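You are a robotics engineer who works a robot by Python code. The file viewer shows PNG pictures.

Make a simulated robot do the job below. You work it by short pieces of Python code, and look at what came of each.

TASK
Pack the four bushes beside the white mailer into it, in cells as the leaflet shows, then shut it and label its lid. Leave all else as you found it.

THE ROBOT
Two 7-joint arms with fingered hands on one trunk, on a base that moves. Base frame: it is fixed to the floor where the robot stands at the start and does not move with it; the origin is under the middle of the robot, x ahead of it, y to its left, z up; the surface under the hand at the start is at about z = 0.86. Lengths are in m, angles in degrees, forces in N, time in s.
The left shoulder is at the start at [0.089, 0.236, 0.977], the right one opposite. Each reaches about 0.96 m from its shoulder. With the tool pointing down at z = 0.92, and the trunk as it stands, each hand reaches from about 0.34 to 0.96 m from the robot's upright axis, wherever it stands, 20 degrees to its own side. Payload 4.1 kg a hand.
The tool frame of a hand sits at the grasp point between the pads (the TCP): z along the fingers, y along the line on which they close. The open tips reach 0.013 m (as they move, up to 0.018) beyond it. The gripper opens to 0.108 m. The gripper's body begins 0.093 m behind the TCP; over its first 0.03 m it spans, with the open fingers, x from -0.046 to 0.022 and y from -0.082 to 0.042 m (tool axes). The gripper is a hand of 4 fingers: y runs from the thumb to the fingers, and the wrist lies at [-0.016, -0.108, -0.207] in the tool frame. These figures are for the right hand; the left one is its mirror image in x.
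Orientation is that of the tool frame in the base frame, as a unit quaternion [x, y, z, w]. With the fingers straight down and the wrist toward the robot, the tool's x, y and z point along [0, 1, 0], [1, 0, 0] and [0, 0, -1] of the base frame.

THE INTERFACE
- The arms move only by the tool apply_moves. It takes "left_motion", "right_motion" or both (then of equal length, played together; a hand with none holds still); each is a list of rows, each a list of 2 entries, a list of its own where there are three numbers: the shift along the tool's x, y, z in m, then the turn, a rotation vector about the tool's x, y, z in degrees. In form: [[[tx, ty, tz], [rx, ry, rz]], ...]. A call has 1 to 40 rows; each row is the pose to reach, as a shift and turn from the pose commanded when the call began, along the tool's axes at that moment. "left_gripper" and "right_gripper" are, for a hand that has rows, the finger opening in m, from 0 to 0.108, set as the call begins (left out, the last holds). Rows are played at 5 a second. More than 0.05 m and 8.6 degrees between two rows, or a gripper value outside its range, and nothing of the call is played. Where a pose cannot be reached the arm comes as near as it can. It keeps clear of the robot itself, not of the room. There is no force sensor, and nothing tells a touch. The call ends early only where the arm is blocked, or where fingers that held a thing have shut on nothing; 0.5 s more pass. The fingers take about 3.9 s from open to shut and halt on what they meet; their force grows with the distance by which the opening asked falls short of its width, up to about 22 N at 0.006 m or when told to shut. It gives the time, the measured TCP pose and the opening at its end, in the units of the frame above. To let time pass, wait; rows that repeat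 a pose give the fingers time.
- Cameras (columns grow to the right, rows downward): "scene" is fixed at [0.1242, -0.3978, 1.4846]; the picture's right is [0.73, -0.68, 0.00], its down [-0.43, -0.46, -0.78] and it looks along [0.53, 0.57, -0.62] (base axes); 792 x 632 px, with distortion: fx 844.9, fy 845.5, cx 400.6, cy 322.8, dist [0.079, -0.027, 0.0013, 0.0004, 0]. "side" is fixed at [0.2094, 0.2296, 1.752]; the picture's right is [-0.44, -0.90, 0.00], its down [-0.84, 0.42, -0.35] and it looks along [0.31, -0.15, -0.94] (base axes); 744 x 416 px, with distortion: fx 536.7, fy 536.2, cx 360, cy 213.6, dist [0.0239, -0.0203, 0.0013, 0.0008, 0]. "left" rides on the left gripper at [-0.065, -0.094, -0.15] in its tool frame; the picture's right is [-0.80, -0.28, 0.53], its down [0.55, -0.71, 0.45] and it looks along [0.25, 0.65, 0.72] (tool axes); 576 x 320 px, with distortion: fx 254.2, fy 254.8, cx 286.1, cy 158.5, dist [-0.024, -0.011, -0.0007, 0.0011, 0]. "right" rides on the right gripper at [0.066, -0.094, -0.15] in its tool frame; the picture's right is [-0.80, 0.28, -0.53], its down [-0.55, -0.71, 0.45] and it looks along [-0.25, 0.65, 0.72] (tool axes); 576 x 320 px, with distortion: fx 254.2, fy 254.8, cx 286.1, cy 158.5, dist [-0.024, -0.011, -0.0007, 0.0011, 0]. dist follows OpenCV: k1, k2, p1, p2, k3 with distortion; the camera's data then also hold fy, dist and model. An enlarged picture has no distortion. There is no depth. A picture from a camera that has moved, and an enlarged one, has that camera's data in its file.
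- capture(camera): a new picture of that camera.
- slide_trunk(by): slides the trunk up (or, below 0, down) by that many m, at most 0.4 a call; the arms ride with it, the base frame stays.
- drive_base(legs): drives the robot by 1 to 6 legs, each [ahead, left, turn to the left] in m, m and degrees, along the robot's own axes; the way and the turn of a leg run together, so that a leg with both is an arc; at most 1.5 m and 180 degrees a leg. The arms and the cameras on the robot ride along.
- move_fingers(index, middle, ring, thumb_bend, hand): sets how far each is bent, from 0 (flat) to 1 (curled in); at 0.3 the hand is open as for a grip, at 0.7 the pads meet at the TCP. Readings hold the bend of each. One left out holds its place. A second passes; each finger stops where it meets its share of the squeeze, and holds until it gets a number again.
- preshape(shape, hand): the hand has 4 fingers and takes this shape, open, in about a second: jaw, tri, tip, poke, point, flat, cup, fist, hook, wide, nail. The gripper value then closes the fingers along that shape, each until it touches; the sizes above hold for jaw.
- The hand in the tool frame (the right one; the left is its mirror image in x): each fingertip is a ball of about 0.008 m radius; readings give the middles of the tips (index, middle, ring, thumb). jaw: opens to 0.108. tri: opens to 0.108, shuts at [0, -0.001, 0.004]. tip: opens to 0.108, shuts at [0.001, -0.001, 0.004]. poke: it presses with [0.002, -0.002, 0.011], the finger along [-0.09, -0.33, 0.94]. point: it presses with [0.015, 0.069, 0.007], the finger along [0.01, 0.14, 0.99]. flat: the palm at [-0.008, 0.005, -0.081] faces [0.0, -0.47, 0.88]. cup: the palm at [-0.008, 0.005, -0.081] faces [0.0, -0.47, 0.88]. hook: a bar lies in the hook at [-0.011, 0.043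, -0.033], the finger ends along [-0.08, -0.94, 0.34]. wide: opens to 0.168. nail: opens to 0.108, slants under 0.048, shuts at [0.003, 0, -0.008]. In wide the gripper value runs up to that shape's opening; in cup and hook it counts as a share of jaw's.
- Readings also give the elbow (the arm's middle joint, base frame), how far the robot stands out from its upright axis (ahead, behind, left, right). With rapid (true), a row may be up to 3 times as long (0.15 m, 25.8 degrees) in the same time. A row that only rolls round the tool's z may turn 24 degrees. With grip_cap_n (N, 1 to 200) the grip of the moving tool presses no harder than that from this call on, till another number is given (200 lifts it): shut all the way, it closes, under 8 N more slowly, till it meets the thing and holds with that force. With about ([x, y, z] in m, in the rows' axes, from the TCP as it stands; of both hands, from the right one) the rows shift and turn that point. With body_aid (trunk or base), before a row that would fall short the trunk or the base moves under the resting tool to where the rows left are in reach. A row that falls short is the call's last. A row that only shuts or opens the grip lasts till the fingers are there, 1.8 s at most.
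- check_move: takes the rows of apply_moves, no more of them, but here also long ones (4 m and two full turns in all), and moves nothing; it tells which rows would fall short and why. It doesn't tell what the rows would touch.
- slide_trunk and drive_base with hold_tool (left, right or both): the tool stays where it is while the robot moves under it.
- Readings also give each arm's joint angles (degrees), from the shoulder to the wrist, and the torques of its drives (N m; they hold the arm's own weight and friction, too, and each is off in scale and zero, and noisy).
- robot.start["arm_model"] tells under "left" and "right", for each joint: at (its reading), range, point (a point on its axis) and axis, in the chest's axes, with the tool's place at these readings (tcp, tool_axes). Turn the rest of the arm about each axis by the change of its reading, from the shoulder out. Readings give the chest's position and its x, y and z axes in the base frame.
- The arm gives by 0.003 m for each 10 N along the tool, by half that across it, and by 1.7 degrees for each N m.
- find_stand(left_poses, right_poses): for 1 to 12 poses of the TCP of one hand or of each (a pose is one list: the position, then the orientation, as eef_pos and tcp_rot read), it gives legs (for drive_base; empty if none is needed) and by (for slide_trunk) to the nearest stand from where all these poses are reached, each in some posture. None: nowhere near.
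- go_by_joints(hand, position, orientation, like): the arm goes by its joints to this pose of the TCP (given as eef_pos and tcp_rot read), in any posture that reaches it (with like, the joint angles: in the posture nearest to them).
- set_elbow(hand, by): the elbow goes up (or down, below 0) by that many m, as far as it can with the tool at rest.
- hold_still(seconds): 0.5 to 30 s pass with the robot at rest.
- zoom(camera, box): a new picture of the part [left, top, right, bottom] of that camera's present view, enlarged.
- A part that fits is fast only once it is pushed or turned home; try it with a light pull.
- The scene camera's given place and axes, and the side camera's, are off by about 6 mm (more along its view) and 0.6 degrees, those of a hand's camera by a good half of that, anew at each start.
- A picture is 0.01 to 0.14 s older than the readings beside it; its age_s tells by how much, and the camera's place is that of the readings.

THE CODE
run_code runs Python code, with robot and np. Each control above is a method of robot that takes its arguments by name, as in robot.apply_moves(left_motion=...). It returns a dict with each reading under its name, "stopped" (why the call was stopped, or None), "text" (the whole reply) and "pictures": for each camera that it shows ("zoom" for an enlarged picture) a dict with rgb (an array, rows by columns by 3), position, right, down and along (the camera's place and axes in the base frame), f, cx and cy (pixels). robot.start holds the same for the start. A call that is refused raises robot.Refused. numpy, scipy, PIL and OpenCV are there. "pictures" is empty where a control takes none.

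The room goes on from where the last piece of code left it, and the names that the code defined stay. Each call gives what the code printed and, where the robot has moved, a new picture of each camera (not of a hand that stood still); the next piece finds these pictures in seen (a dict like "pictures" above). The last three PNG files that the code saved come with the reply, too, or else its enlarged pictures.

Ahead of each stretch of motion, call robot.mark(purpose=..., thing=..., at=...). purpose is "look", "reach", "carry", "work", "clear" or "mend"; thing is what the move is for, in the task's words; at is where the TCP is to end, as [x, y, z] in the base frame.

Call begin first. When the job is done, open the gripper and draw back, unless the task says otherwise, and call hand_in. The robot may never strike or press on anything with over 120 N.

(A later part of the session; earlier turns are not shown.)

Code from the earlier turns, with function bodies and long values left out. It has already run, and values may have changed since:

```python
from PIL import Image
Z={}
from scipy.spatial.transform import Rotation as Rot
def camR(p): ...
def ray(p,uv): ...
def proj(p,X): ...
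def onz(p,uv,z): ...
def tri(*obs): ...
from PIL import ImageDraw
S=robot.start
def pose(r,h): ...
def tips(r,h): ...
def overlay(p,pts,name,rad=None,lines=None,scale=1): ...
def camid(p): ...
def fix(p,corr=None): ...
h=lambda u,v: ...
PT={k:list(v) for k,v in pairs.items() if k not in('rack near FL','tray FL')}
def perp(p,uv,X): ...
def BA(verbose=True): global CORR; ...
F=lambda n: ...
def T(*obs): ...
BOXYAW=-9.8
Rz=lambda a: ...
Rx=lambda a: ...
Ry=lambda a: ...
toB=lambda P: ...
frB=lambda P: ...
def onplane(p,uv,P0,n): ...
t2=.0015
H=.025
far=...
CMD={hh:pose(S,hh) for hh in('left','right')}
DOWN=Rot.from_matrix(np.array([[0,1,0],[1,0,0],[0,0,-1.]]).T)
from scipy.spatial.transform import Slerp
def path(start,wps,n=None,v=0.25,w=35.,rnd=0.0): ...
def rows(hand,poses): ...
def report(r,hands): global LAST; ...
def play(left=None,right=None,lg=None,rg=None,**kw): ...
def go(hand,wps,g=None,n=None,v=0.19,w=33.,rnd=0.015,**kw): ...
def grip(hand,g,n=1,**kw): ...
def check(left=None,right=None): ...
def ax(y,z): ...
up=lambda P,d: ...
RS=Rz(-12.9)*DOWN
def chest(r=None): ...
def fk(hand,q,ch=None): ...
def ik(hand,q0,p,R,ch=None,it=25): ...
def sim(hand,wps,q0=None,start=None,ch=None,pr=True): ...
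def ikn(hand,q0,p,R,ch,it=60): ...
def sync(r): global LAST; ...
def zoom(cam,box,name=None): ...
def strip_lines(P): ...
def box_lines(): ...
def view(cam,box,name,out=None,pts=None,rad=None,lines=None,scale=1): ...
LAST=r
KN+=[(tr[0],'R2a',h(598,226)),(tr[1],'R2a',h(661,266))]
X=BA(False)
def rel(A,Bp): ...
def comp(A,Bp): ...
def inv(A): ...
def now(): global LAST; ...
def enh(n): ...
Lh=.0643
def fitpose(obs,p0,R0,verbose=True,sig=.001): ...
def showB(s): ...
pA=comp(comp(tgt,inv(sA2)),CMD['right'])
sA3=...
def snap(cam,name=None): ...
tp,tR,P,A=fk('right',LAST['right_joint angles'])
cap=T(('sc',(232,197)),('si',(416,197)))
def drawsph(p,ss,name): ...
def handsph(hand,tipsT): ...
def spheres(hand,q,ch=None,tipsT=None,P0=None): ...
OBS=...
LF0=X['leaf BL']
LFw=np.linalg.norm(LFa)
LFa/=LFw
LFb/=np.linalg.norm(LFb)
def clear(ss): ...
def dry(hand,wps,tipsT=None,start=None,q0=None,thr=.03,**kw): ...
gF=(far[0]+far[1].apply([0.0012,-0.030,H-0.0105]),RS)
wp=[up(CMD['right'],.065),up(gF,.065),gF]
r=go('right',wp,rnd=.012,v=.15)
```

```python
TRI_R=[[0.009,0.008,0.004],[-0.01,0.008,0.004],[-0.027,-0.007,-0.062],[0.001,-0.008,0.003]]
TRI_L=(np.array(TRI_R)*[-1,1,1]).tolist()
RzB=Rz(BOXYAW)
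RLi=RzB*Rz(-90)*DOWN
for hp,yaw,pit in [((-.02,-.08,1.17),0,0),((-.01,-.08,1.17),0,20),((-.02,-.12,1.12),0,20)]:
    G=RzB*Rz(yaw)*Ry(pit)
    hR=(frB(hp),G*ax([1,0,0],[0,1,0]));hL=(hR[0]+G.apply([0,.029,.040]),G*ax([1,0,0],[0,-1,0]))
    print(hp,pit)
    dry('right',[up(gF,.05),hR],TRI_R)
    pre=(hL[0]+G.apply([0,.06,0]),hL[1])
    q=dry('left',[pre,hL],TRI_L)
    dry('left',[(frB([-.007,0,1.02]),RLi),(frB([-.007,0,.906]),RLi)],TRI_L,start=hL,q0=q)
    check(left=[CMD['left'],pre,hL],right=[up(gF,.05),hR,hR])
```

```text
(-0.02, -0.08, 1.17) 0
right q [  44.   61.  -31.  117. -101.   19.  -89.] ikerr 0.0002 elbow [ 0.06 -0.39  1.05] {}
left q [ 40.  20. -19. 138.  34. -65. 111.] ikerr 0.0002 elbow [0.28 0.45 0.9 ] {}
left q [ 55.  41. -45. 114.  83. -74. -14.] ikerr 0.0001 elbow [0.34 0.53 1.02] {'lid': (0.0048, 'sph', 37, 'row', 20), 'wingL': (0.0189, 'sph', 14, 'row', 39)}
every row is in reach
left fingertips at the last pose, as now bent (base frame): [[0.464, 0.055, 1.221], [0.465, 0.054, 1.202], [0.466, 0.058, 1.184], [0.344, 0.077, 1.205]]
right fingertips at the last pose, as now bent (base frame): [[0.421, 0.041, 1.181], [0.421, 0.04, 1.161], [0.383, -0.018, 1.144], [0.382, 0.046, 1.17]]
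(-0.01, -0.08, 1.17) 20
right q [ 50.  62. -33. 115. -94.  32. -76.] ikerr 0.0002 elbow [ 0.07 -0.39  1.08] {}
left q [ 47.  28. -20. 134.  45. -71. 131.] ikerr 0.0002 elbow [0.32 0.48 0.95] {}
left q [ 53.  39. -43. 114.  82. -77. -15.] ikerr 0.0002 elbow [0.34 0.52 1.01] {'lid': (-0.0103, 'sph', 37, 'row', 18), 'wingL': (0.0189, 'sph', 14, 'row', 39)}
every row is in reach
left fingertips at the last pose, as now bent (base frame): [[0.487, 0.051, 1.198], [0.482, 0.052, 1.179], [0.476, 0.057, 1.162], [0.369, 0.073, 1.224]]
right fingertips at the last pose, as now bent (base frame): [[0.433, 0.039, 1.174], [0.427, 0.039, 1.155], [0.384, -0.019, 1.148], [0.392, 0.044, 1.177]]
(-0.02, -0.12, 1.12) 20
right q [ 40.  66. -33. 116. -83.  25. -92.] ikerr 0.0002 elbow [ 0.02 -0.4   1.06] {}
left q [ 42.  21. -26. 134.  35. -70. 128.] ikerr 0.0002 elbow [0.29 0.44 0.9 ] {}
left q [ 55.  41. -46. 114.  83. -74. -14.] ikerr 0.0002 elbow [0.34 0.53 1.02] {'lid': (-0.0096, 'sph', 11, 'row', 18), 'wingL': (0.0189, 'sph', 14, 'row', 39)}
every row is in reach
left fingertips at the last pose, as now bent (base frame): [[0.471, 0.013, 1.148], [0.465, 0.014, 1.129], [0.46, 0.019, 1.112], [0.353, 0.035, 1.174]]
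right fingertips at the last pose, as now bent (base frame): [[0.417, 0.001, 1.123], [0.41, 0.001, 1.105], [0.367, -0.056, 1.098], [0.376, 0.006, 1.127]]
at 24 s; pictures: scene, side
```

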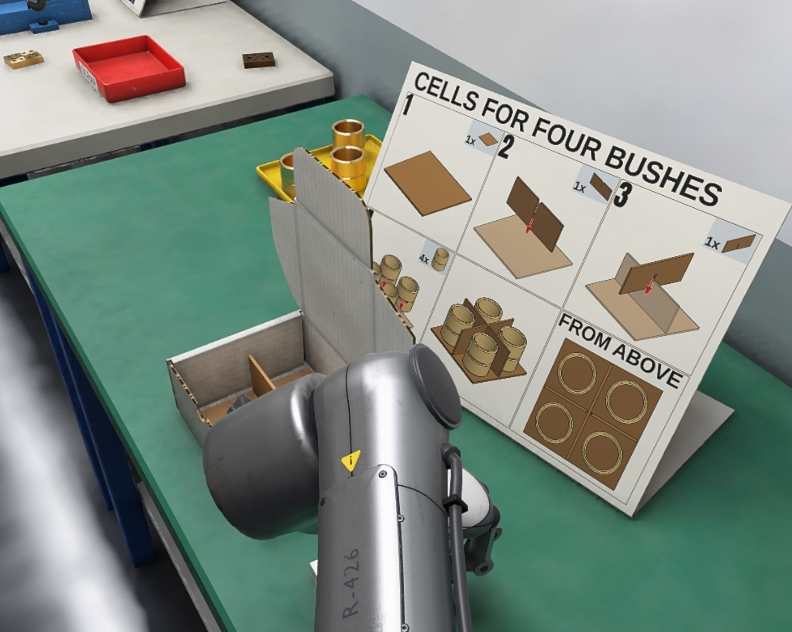

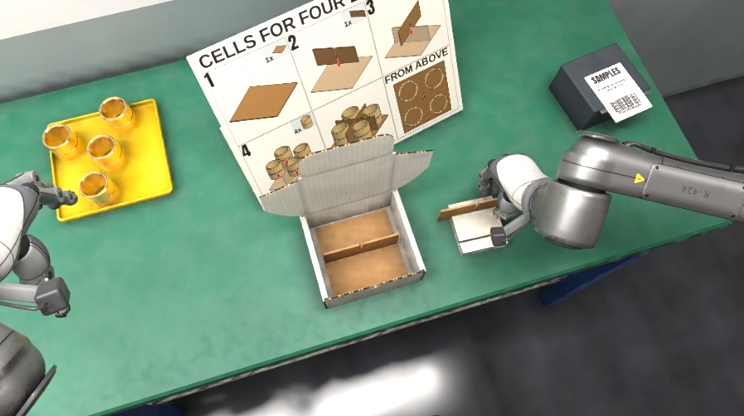

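```python
G=RzB*Ry(25)
hR=(frB([-.025,-.07,1.20]),G*ax([1,0,0],[0,1,0]));hL=(hR[0]+G.apply([0,.029,.040]),G*ax([1,0,0],[0,-1,0]))
pre=(hL[0]+G.apply([0,.05,0]),hL[1])
dry('right',[up(gF,.07),hR],TRI_R);q=dry('left',[pre,hL],TRI_L)
robot.mark(purpose='reach',thing='second divider strip',at=gF[0].tolist())
r=grip('right',0.0,n=2,grip_cap_n=12)
r=robot.preshape(shape='tri',hand='left');LAST=r
robot.mark(purpose='carry',thing='second divider strip, to the left hand to turn it slot down',at=hR[0].tolist())
pr=path(CMD['right'],[up(gF,.07),hR],n=24,v=.12,w=33,rnd=.01);pl=path(CMD['left'],[pre],n=24)
r=play(left=pl,right=pr,lg=0.026)
print(r['left_elbow'])
sB=comp(pose(r,'right'),rel((np.array([.4101,-.124,.9065]),RS),far))
def boxaround(cam,P,half):
    p=fix(dict(Z[cam+'0'])) if cam in('scene','side') else fix(snap(cam))
    uv=proj(p,P)[0];s=half*p['f']/((P-p['position'])@p['along']);Hh,W=p['rgb'].shape[:2]
    return [max(0,uv[0]-s),max(0,uv[1]-s),min(W,uv[0]+s),min(Hh,uv[1]+s)]
def look(cam,P,half,name,**kw): return view(cam,boxaround(cam,np.array(P,float),half),name,**kw)
look('scene',sB[0],.075,'sc6',lines=strip_lines(sB));look('side',sB[0],.05,'si6',lines=strip_lines(sB),scale=2);look('left',sB[0],.075,'L6',lines=strip_lines(sB),scale=2)
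```

```text
right q [ 55.  63. -32. 117. -94.  38. -66.] ikerr 0.0001 elbow [ 0.08 -0.39  1.11] {}
left q [ 52.  34. -19. 135.  52. -73. 139.] ikerr 0.0002 elbow [0.34 0.5  0.99] {}
t 25.3 right [ 0.4103 -0.1238  0.9069] err mm [-1.4 -1.   1.7] deg [ 0.07 -0.09 -0.01] w 0.0 q [65.4, 65.2, -60.1, 114.0, -126.0, 74.9, -113.3]
t 32.2 left [0.4276 0.1264 1.2372] err mm [-1.4  0.7  0.9] deg [-0.14 -0.36  0.01] w 0.0243 q [48.0, 41.8, -13.6, 137.8, 59.7, -69.2, 137.2]
t 32.2 right [0.398  0.0505 1.2007] err mm [-0.9 -0.2  0.7] deg [ 0.04  0.03 -0.08] w 0.0 q [54.3, 62.6, -29.9, 117.7, -94.6, 39.1, -64.6]
[0.3226, 0.5605, 1.0008]
at 32 s; pictures: scene, right, left, side, sc6.png, si6.png, L6.png
```

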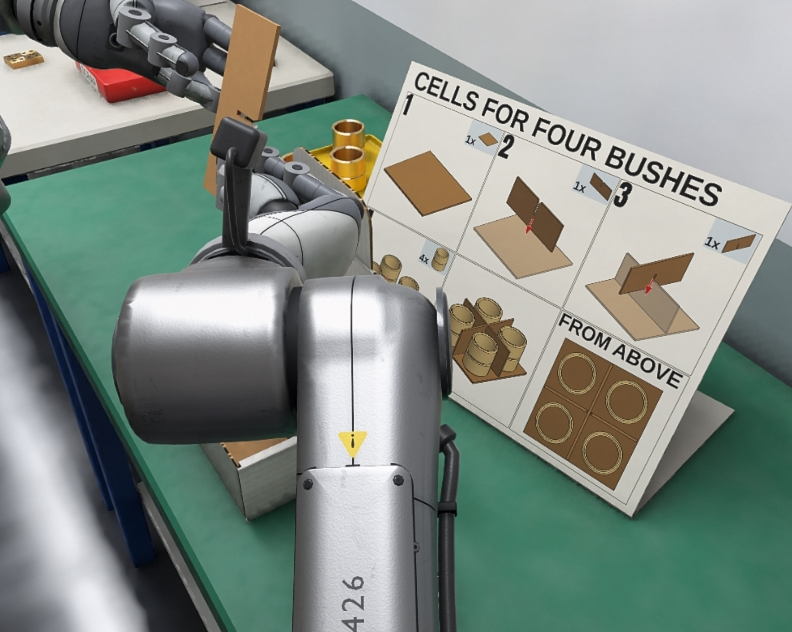

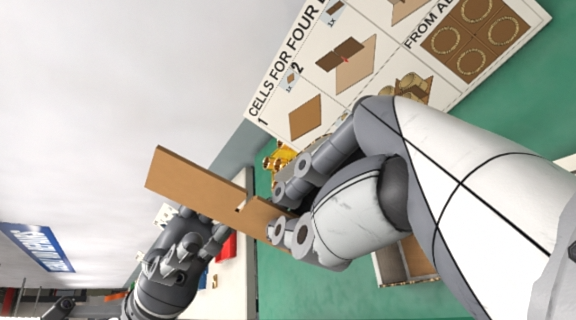

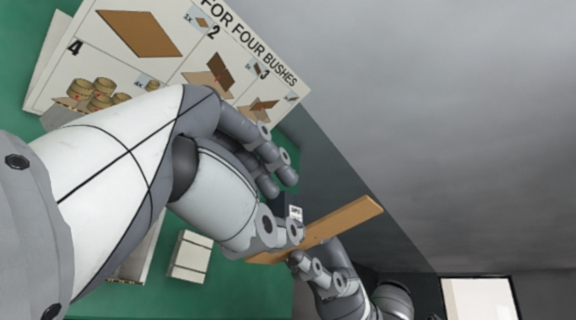

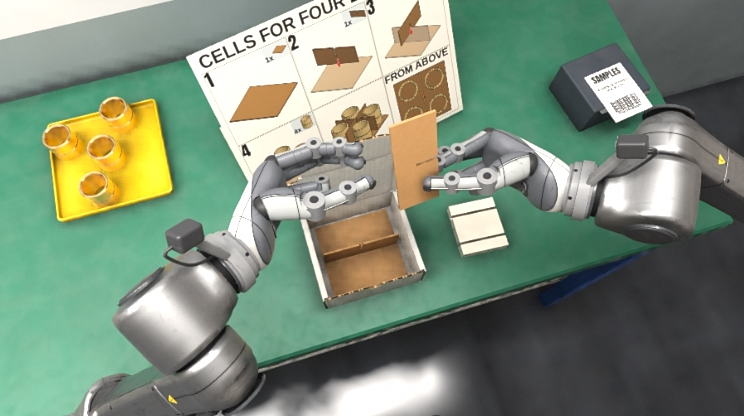

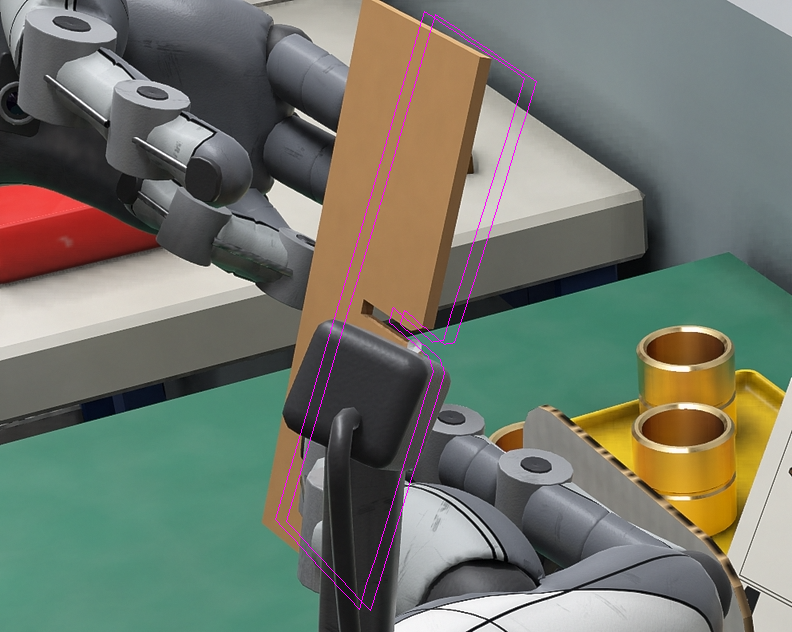

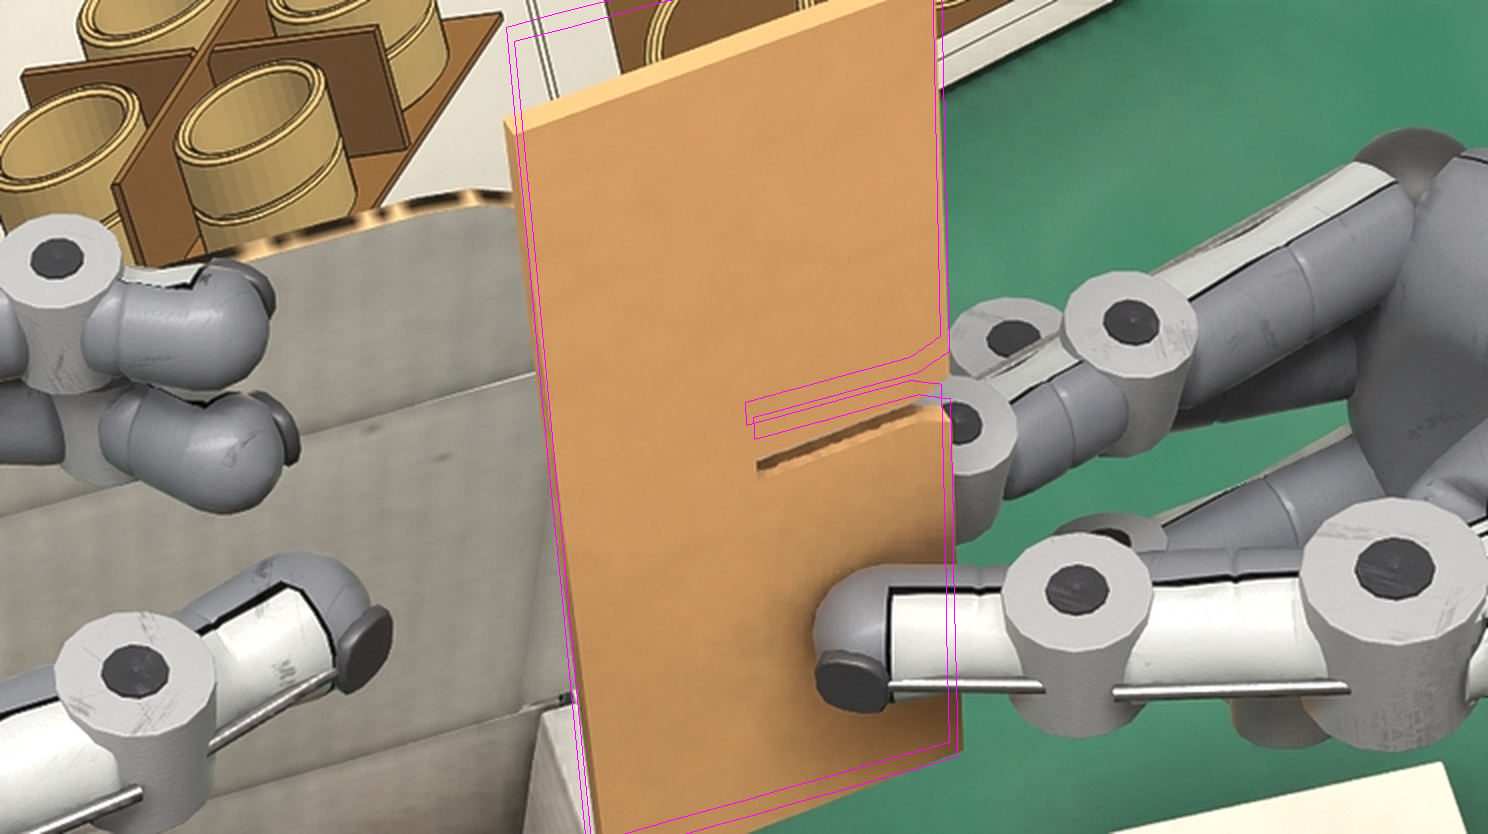

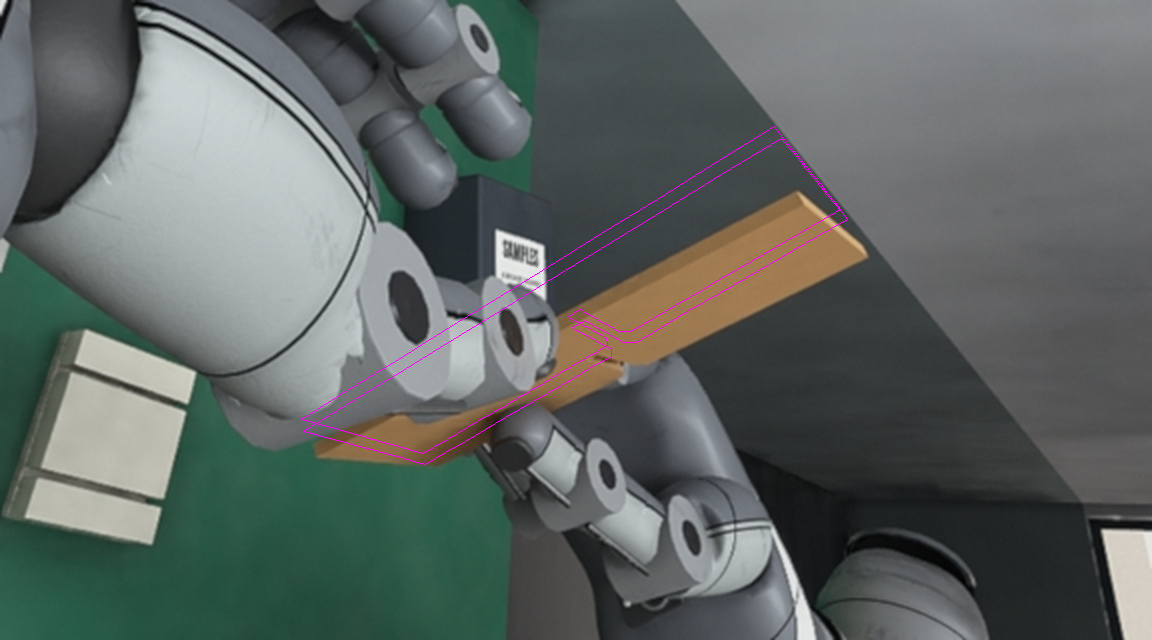

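```python
sB2=fitpose([('sc6',(478,54),(-t2,Lh,H)),('sc6',(490,59),(t2,Lh,H)),('sc6',(262,520),(-t2,-Lh,-H)),('sc6',(365,299),(-t2,.00175,0)),('sc6',(361,313),(-t2,-.00175,0)),
('si6',h(502,121),(t2,Lh,-H)),('si6',h(512,135),(-t2,Lh,-H)),('si6',h(963,750),(-t2,-Lh,H)),('si6',h(756,462),(-t2,.00175,0)),
('L6',h(798,191),(t2,Lh,-H)),('L6',h(805,204),(-t2,Lh,-H)),('L6',h(868,256),(-t2,Lh,H)),('L6',h(316,457),(-t2,-Lh,-H))],*sB)
d=rel(sB,sB2);print(d[0],d[1].as_rotvec(degrees=True))
print('right tips in strip frame',sB2[1].inv().apply(tips(LAST,'right')-sB2[0]),LAST['right_fingertips'],LAST['left_fingertips'])
look('side',CMD['left'][0],.05,'a',pts=np.vstack([tips(LAST,'left'),tips(LAST,'right')]),rad=.008,scale=2)
```

```text
res mm [0.26 0.38 0.44 0.29 0.06 0.11 0.26 0.28 0.16 0.21 0.17 0.21 0.25] off ['L6', 'sc6', 'si6'] [-0.0011 -0.0033 -0.001   0.0009  0.0014  0.0005  0.0002  0.0019  0.0005]
sd deg [0.0976 0.0847 0.2019]
[-0.0072 -0.0003 -0.0005] [-2.5838  4.8717  4.3884]
right tips in strip frame [[ 0.0076 -0.0224  0.0116]
 [ 0.0076 -0.0429  0.011 ]
 [-0.0089 -0.0619  0.0843]
 [-0.0067 -0.0304  0.0113]] [[0.01, 0.0033, 0.0044], [-0.0104, 0.0048, 0.0042], [-0.027, -0.0039, -0.0711], [0.001, -0.0104, 0.0031]] [[-0.01, 0.0202, 0.0049], [0.0094, 0.0218, 0.004], [0.0267, -0.0077, -0.0592], [0.0007, -0.0225, 0.0023]]
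at 32 s; pictures: a.png
```

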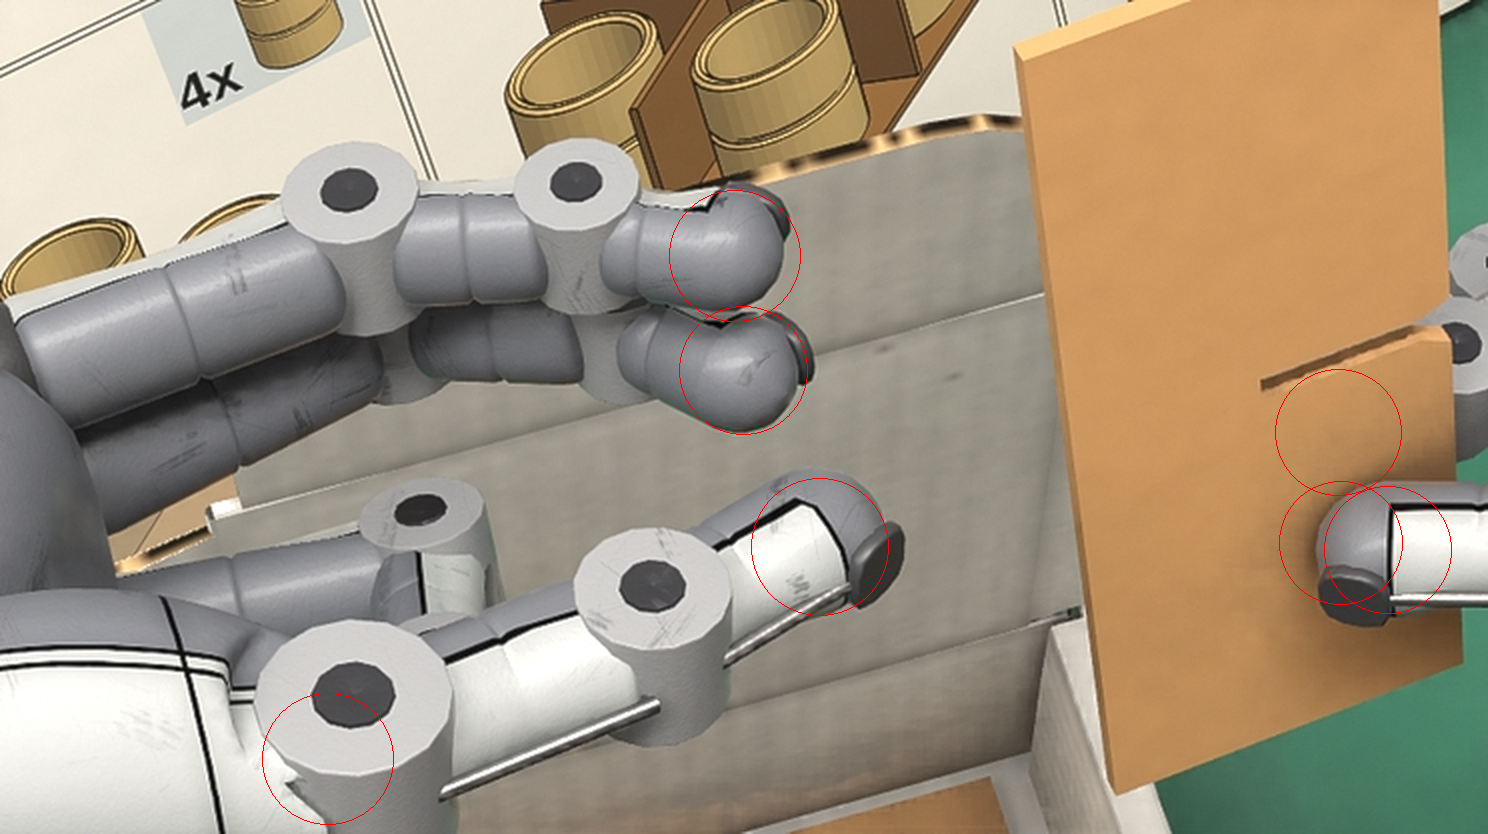

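```python
Z['si6b']=Z['a']
PT['sB1']=[('si6',h(512,135)),('L6',h(805,204))];PT['sB2']=[('sc6',(478,54)),('L6',h(868,256))];PT['sB3']=[('sc6',(262,520)),('L6',h(316,457)),('si6b',h(1118,793))]
tl=tips(LAST,'left');KN+=[(tl[0],'si6b',h(725,252)),(tl[1],'si6b',h(741,374)),(tl[3],'si6b',h(822,533)),(tl[0],'L6',h(493,122)),(tl[1],'L6',h(421,172)),(tl[3],'sc6',(216,172))]
X=BA(False)
obsB=[('sc6',(478,54),(-t2,Lh,H)),('sc6',(490,59),(t2,Lh,H)),('sc6',(262,520),(-t2,-Lh,-H)),('sc6',(365,299),(-t2,.00175,0)),('sc6',(361,313),(-t2,-.00175,0)),
('si6',h(502,121),(t2,Lh,-H)),('si6',h(512,135),(-t2,Lh,-H)),('si6',h(963,750),(-t2,-Lh,H)),('si6',h(756,462),(-t2,.00175,0)),
('L6',h(798,191),(t2,Lh,-H)),('L6',h(805,204),(-t2,Lh,-H)),('L6',h(868,256),(-t2,Lh,H)),('L6',h(316,457),(-t2,-Lh,-H))]
sB2=fitpose(obsB,*sB)
gL_in_s=(np.array([0.0005,.026,-H+.009]),ax([1,0,0],[0,0,1]))
hL=comp(sB2,gL_in_s);hL=(hL[0]+[.001,-.0005,-.0007],hL[1])
robot.mark(purpose='reach',thing='second divider strip, by its plain edge',at=hL[0].tolist())
r=go('left',[(hL[0]-hL[1].apply([0,0,.025]),hL[1]),hL],n=7,rnd=.004)
print(sB2[1].inv().apply(tips(LAST,'left')-sB2[0]))
look('side',sB2[0],.06,'a',lines=strip_lines(sB2));look('left',sB2[0],.075,'b',lines=strip_lines(sB2))
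```

```text
cost 98.60674742381335
scene [ 0.0014  0.0032 -0.0036] [0.3643 0.0615 0.3091]
side [-0.004   0.0013 -0.0054] [-0.0814 -0.1832 -0.1915]
left [ 0.0043  0.0071 -0.0043] [-0.4635  0.0852 -0.1163]
right [-0.0027 -0.003   0.0017] [-0.1565 -0.5167 -0.0281]
res mm [0.3  0.37 0.41 0.3  0.07 0.08 0.22 0.21 0.16 0.14 0.11 0.25 0.16] off ['L6', 'sc6', 'si6'] [-0.0003 -0.0025 -0.0005  0.0005  0.0016  0.0001 -0.0002  0.0009  0.0003]
sd deg [0.0974 0.0848 0.202 ]
t 34.1 left [0.418  0.0806 1.2568] err mm [-1.2  0.   2. ] deg [ 0.1  -0.16 -0.07] w 0.0243 q [54.1, 35.4, -22.0, 139.1, 42.9, -75.1, 145.0]
[[ 0.0201  0.0372 -0.0106]
 [ 0.0217  0.0179 -0.0115]
 [-0.0077  0.0006 -0.0748]
 [-0.0226  0.0264 -0.0132]]
at 34 s; pictures: scene, left, side, a.png, b.png
```

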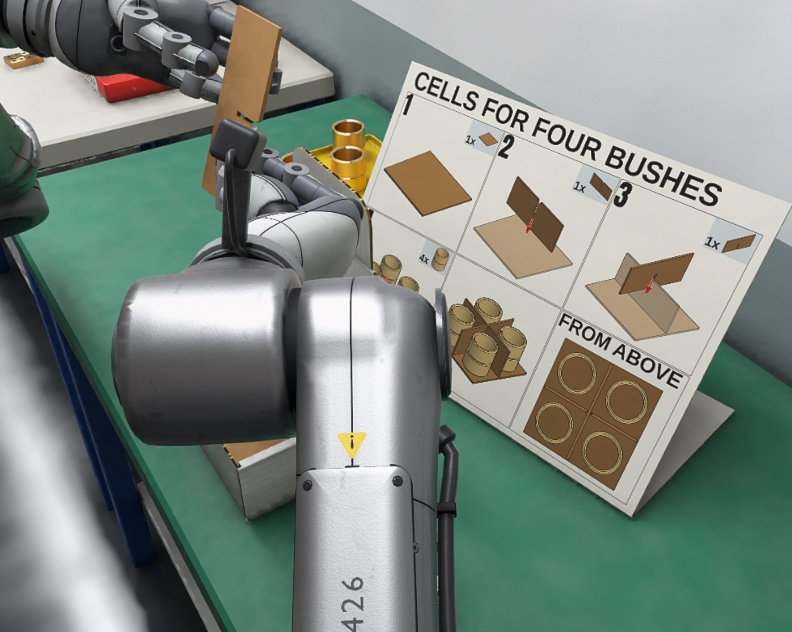

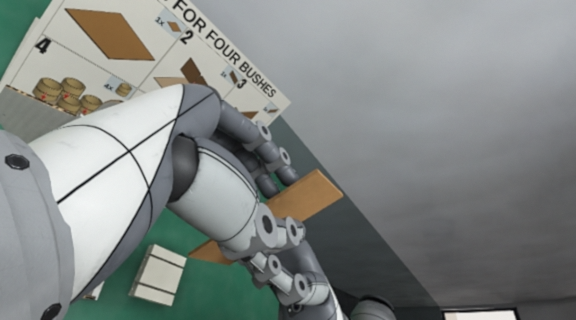

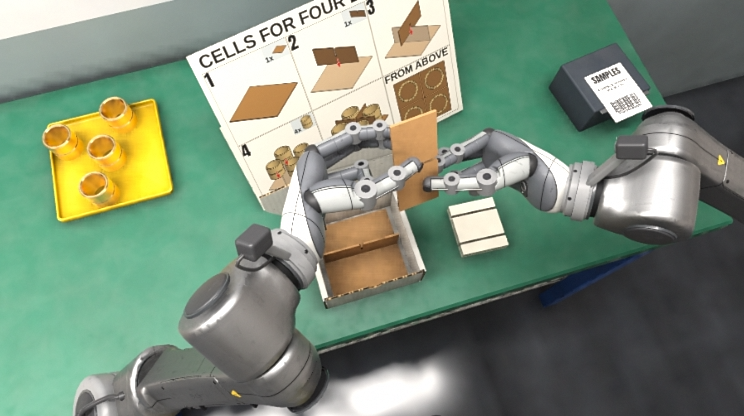

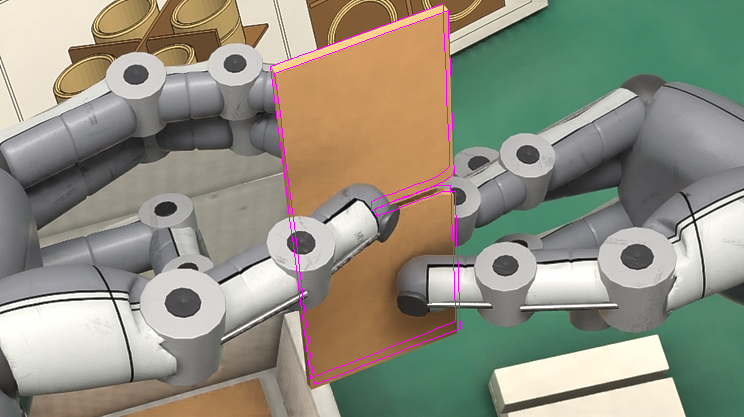

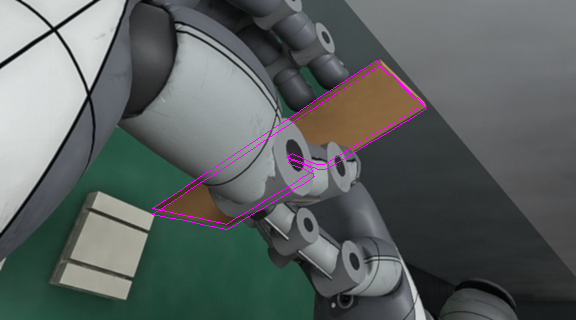

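```python
r=grip('left',0.0,n=2,grip_cap_n=12)
print(r['left_fingertips']);print(sB2[1].inv().apply(tips(LAST,'left')-sB2[0]))
look('side',sB2[0],.06,'a',lines=strip_lines(sB2))
ft=np.array(r['left_fingertips'])
if ft[:2,1].mean()-ft[3,1]<.018 and not r['stopped']:
    robot.mark(purpose='clear',thing='second divider strip',at=CMD['right'][0].tolist())
    r=grip('right',0.026,n=1)
    print(r['left_fingertips'])
    look('side',sB2[0],.06,'b',lines=strip_lines(sB2))
```

```text
t 36.0 left [0.4181 0.0807 1.2567] err mm [-1.1  0.1  1.9] deg [ 0.1  -0.16 -0.07] w 0.0001 q [54.1, 35.4, -22.0, 139.1, 42.8, -75.1, 145.0]
[[-0.0099, 0.0047, 0.0043], [0.0094, 0.006, 0.004], [0.027, -0.0076, -0.066], [-0.0009, -0.0086, 0.0026]]
[[ 0.0047  0.037  -0.0113]
 [ 0.006   0.0178 -0.0116]
 [-0.0075  0.0003 -0.0817]
 [-0.0086  0.028  -0.013 ]]
t 37.7 right [0.3979 0.0505 1.2002] err mm [-1.  -0.2  0.2] deg [ 0.11 -0.02 -0.04] w 0.0262 q [54.3, 62.6, -29.9, 117.8, -94.7, 39.0, -64.5]
[[-0.0099, 0.0047, 0.0043], [0.0094, 0.006, 0.004], [0.0268, -0.0041, -0.0713], [-0.0009, -0.0086, 0.0026]]
at 38 s; pictures: scene, right, left, side, a.png, b.png
```

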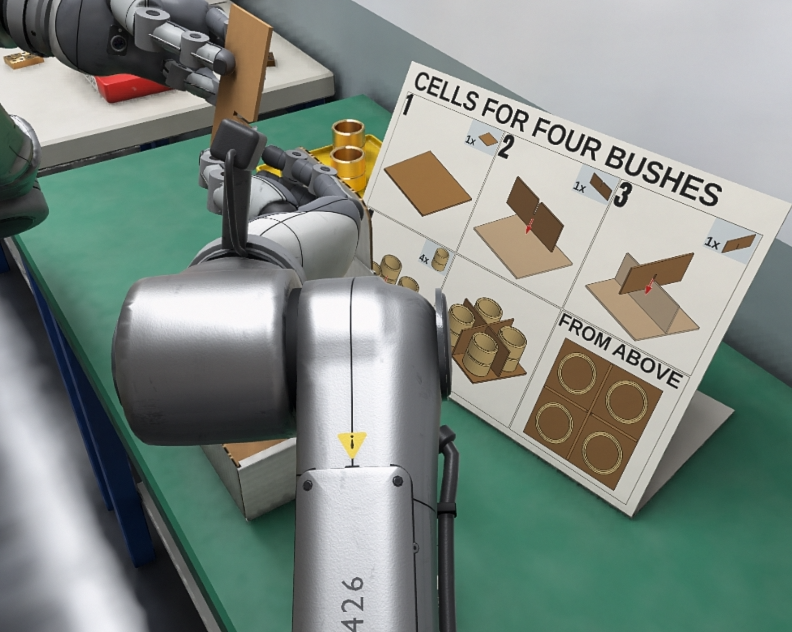

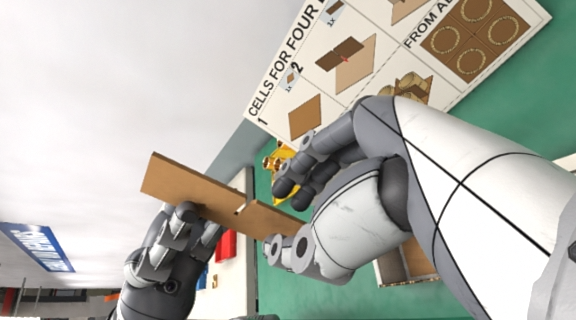

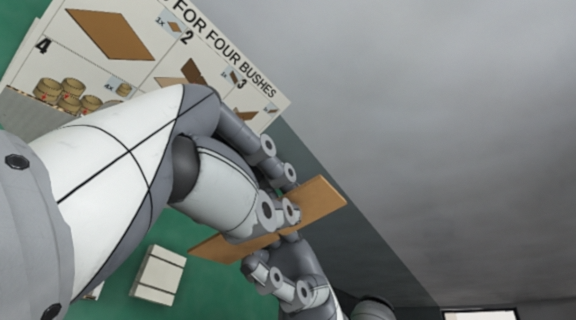

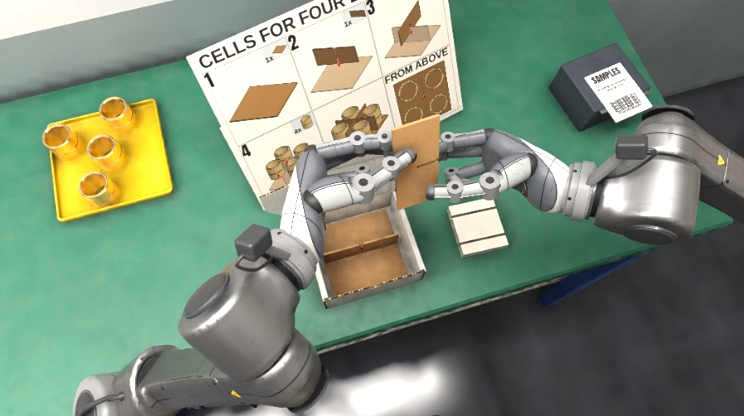

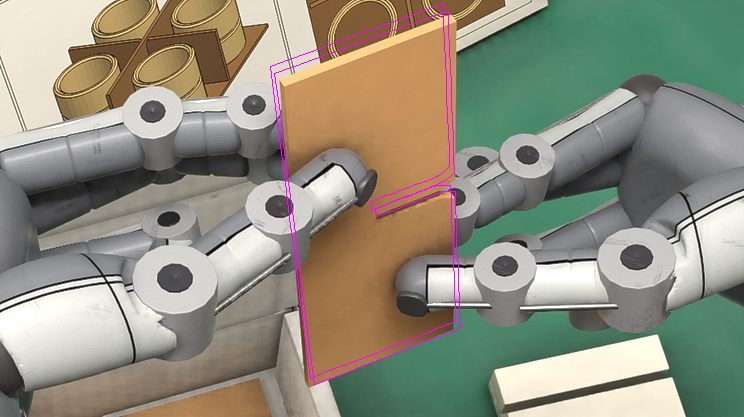

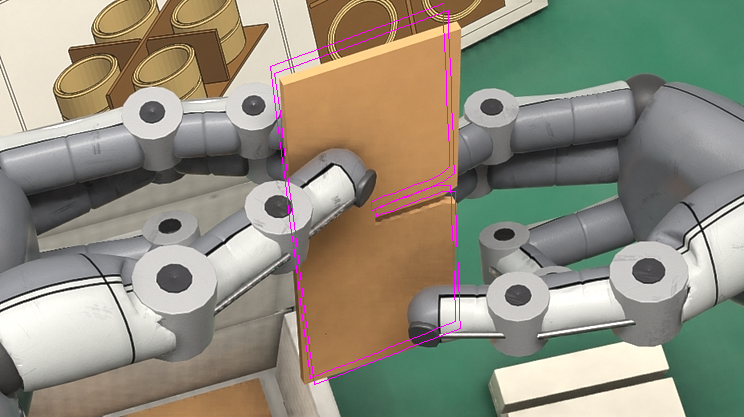

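```python
parkR=(frB([0.0,-.22,1.01]),hR[1])
wr=[(hR[0]+G.apply([0,-.07,0]),hR[1]),parkR]
aboveL=(frB([-.034,0,.99]),RLi)
midR=Slerp([0,1],Rot.concatenate([CMD['left'][1],RLi]))(0.55)
wl=[(frB([-.055,0.0,1.14]),midR),aboveL]
dry('right',wr);dry('left',wl,rnd=.03)
inhL=rel(hL,sB2)
pl=path(CMD['left'],wl,n=23,v=.19,w=33,rnd=.03)
print('strip max u',max(toB(np.vstack(strip_lines(comp(P,inhL))))[:,0].max() for P in pl))
robot.mark(purpose='carry',thing='second divider strip, slot down, onto the first',at=frB([-.022,0,.906]).tolist())
pr=path(CMD['right'],[wr[0]],n=4);pr=pr+path(wr[0],[parkR],n=22)
pr=[(hR[0]+G.apply([0,-d,0]),hR[1]) for d in(.008,.024,.042)]+[(hR[0]+G.apply([0,-.042,0])+(parkR[0]-hR[0]-G.apply([0,-.042,0]))*np.array([np.sin(s*np.pi/2)]*2+[(1-np.cos(s*np.pi))/2]),hR[1]) for s in np.arange(1,24)/23]
r=play(left=[CMD['left']]*3+pl,right=pr)
sB=comp(pose(r,'left'),inhL);print(r['left_fingertips'],r['left_elbow'])
look('scene',frB([0,0,.94]),.07,'sc7',scale=2);look('side',frB([0,0,.94]),.075,'si7',scale=2);look('left',frB([0,0,.94]),.09,'L7',scale=2)
```

```text
right q [  18.   55.  -16.  102.  -68.   41. -124.] ikerr 0.0001 elbow [-0.05 -0.37  0.95] {}
left q [ 62.  45. -42. 121.  90. -77.  -6.] ikerr 0.0002 elbow [0.36 0.53 1.07] {}
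strip max u 0.05600488413627799
t 43.4 left [0.4004 0.1207 0.9929] err mm [-1.6 -0.5  2.9] deg [-0.11  0.01  0.16] w 0.0001 q [61.7, 45.0, -41.4, 121.6, 89.7, -77.2, -5.5]
t 43.4 right [ 0.3973 -0.1036  1.0099] err mm [-0.7 -2.3 -0.1] deg [ 0.32  0.07 -0.2 ] w 0.0267 q [17.3, 55.5, -15.8, 103.2, -67.9, 40.6, -124.0]
[[-0.0089, 0.0051, 0.0037], [0.0091, 0.006, 0.0041], [0.0268, -0.0041, -0.0713], [-0.0009, -0.0086, 0.0026]] [0.3548, 0.5379, 1.0718]
at 43 s; pictures: scene, right, left, side, sc7.png, si7.png, L7.png
```

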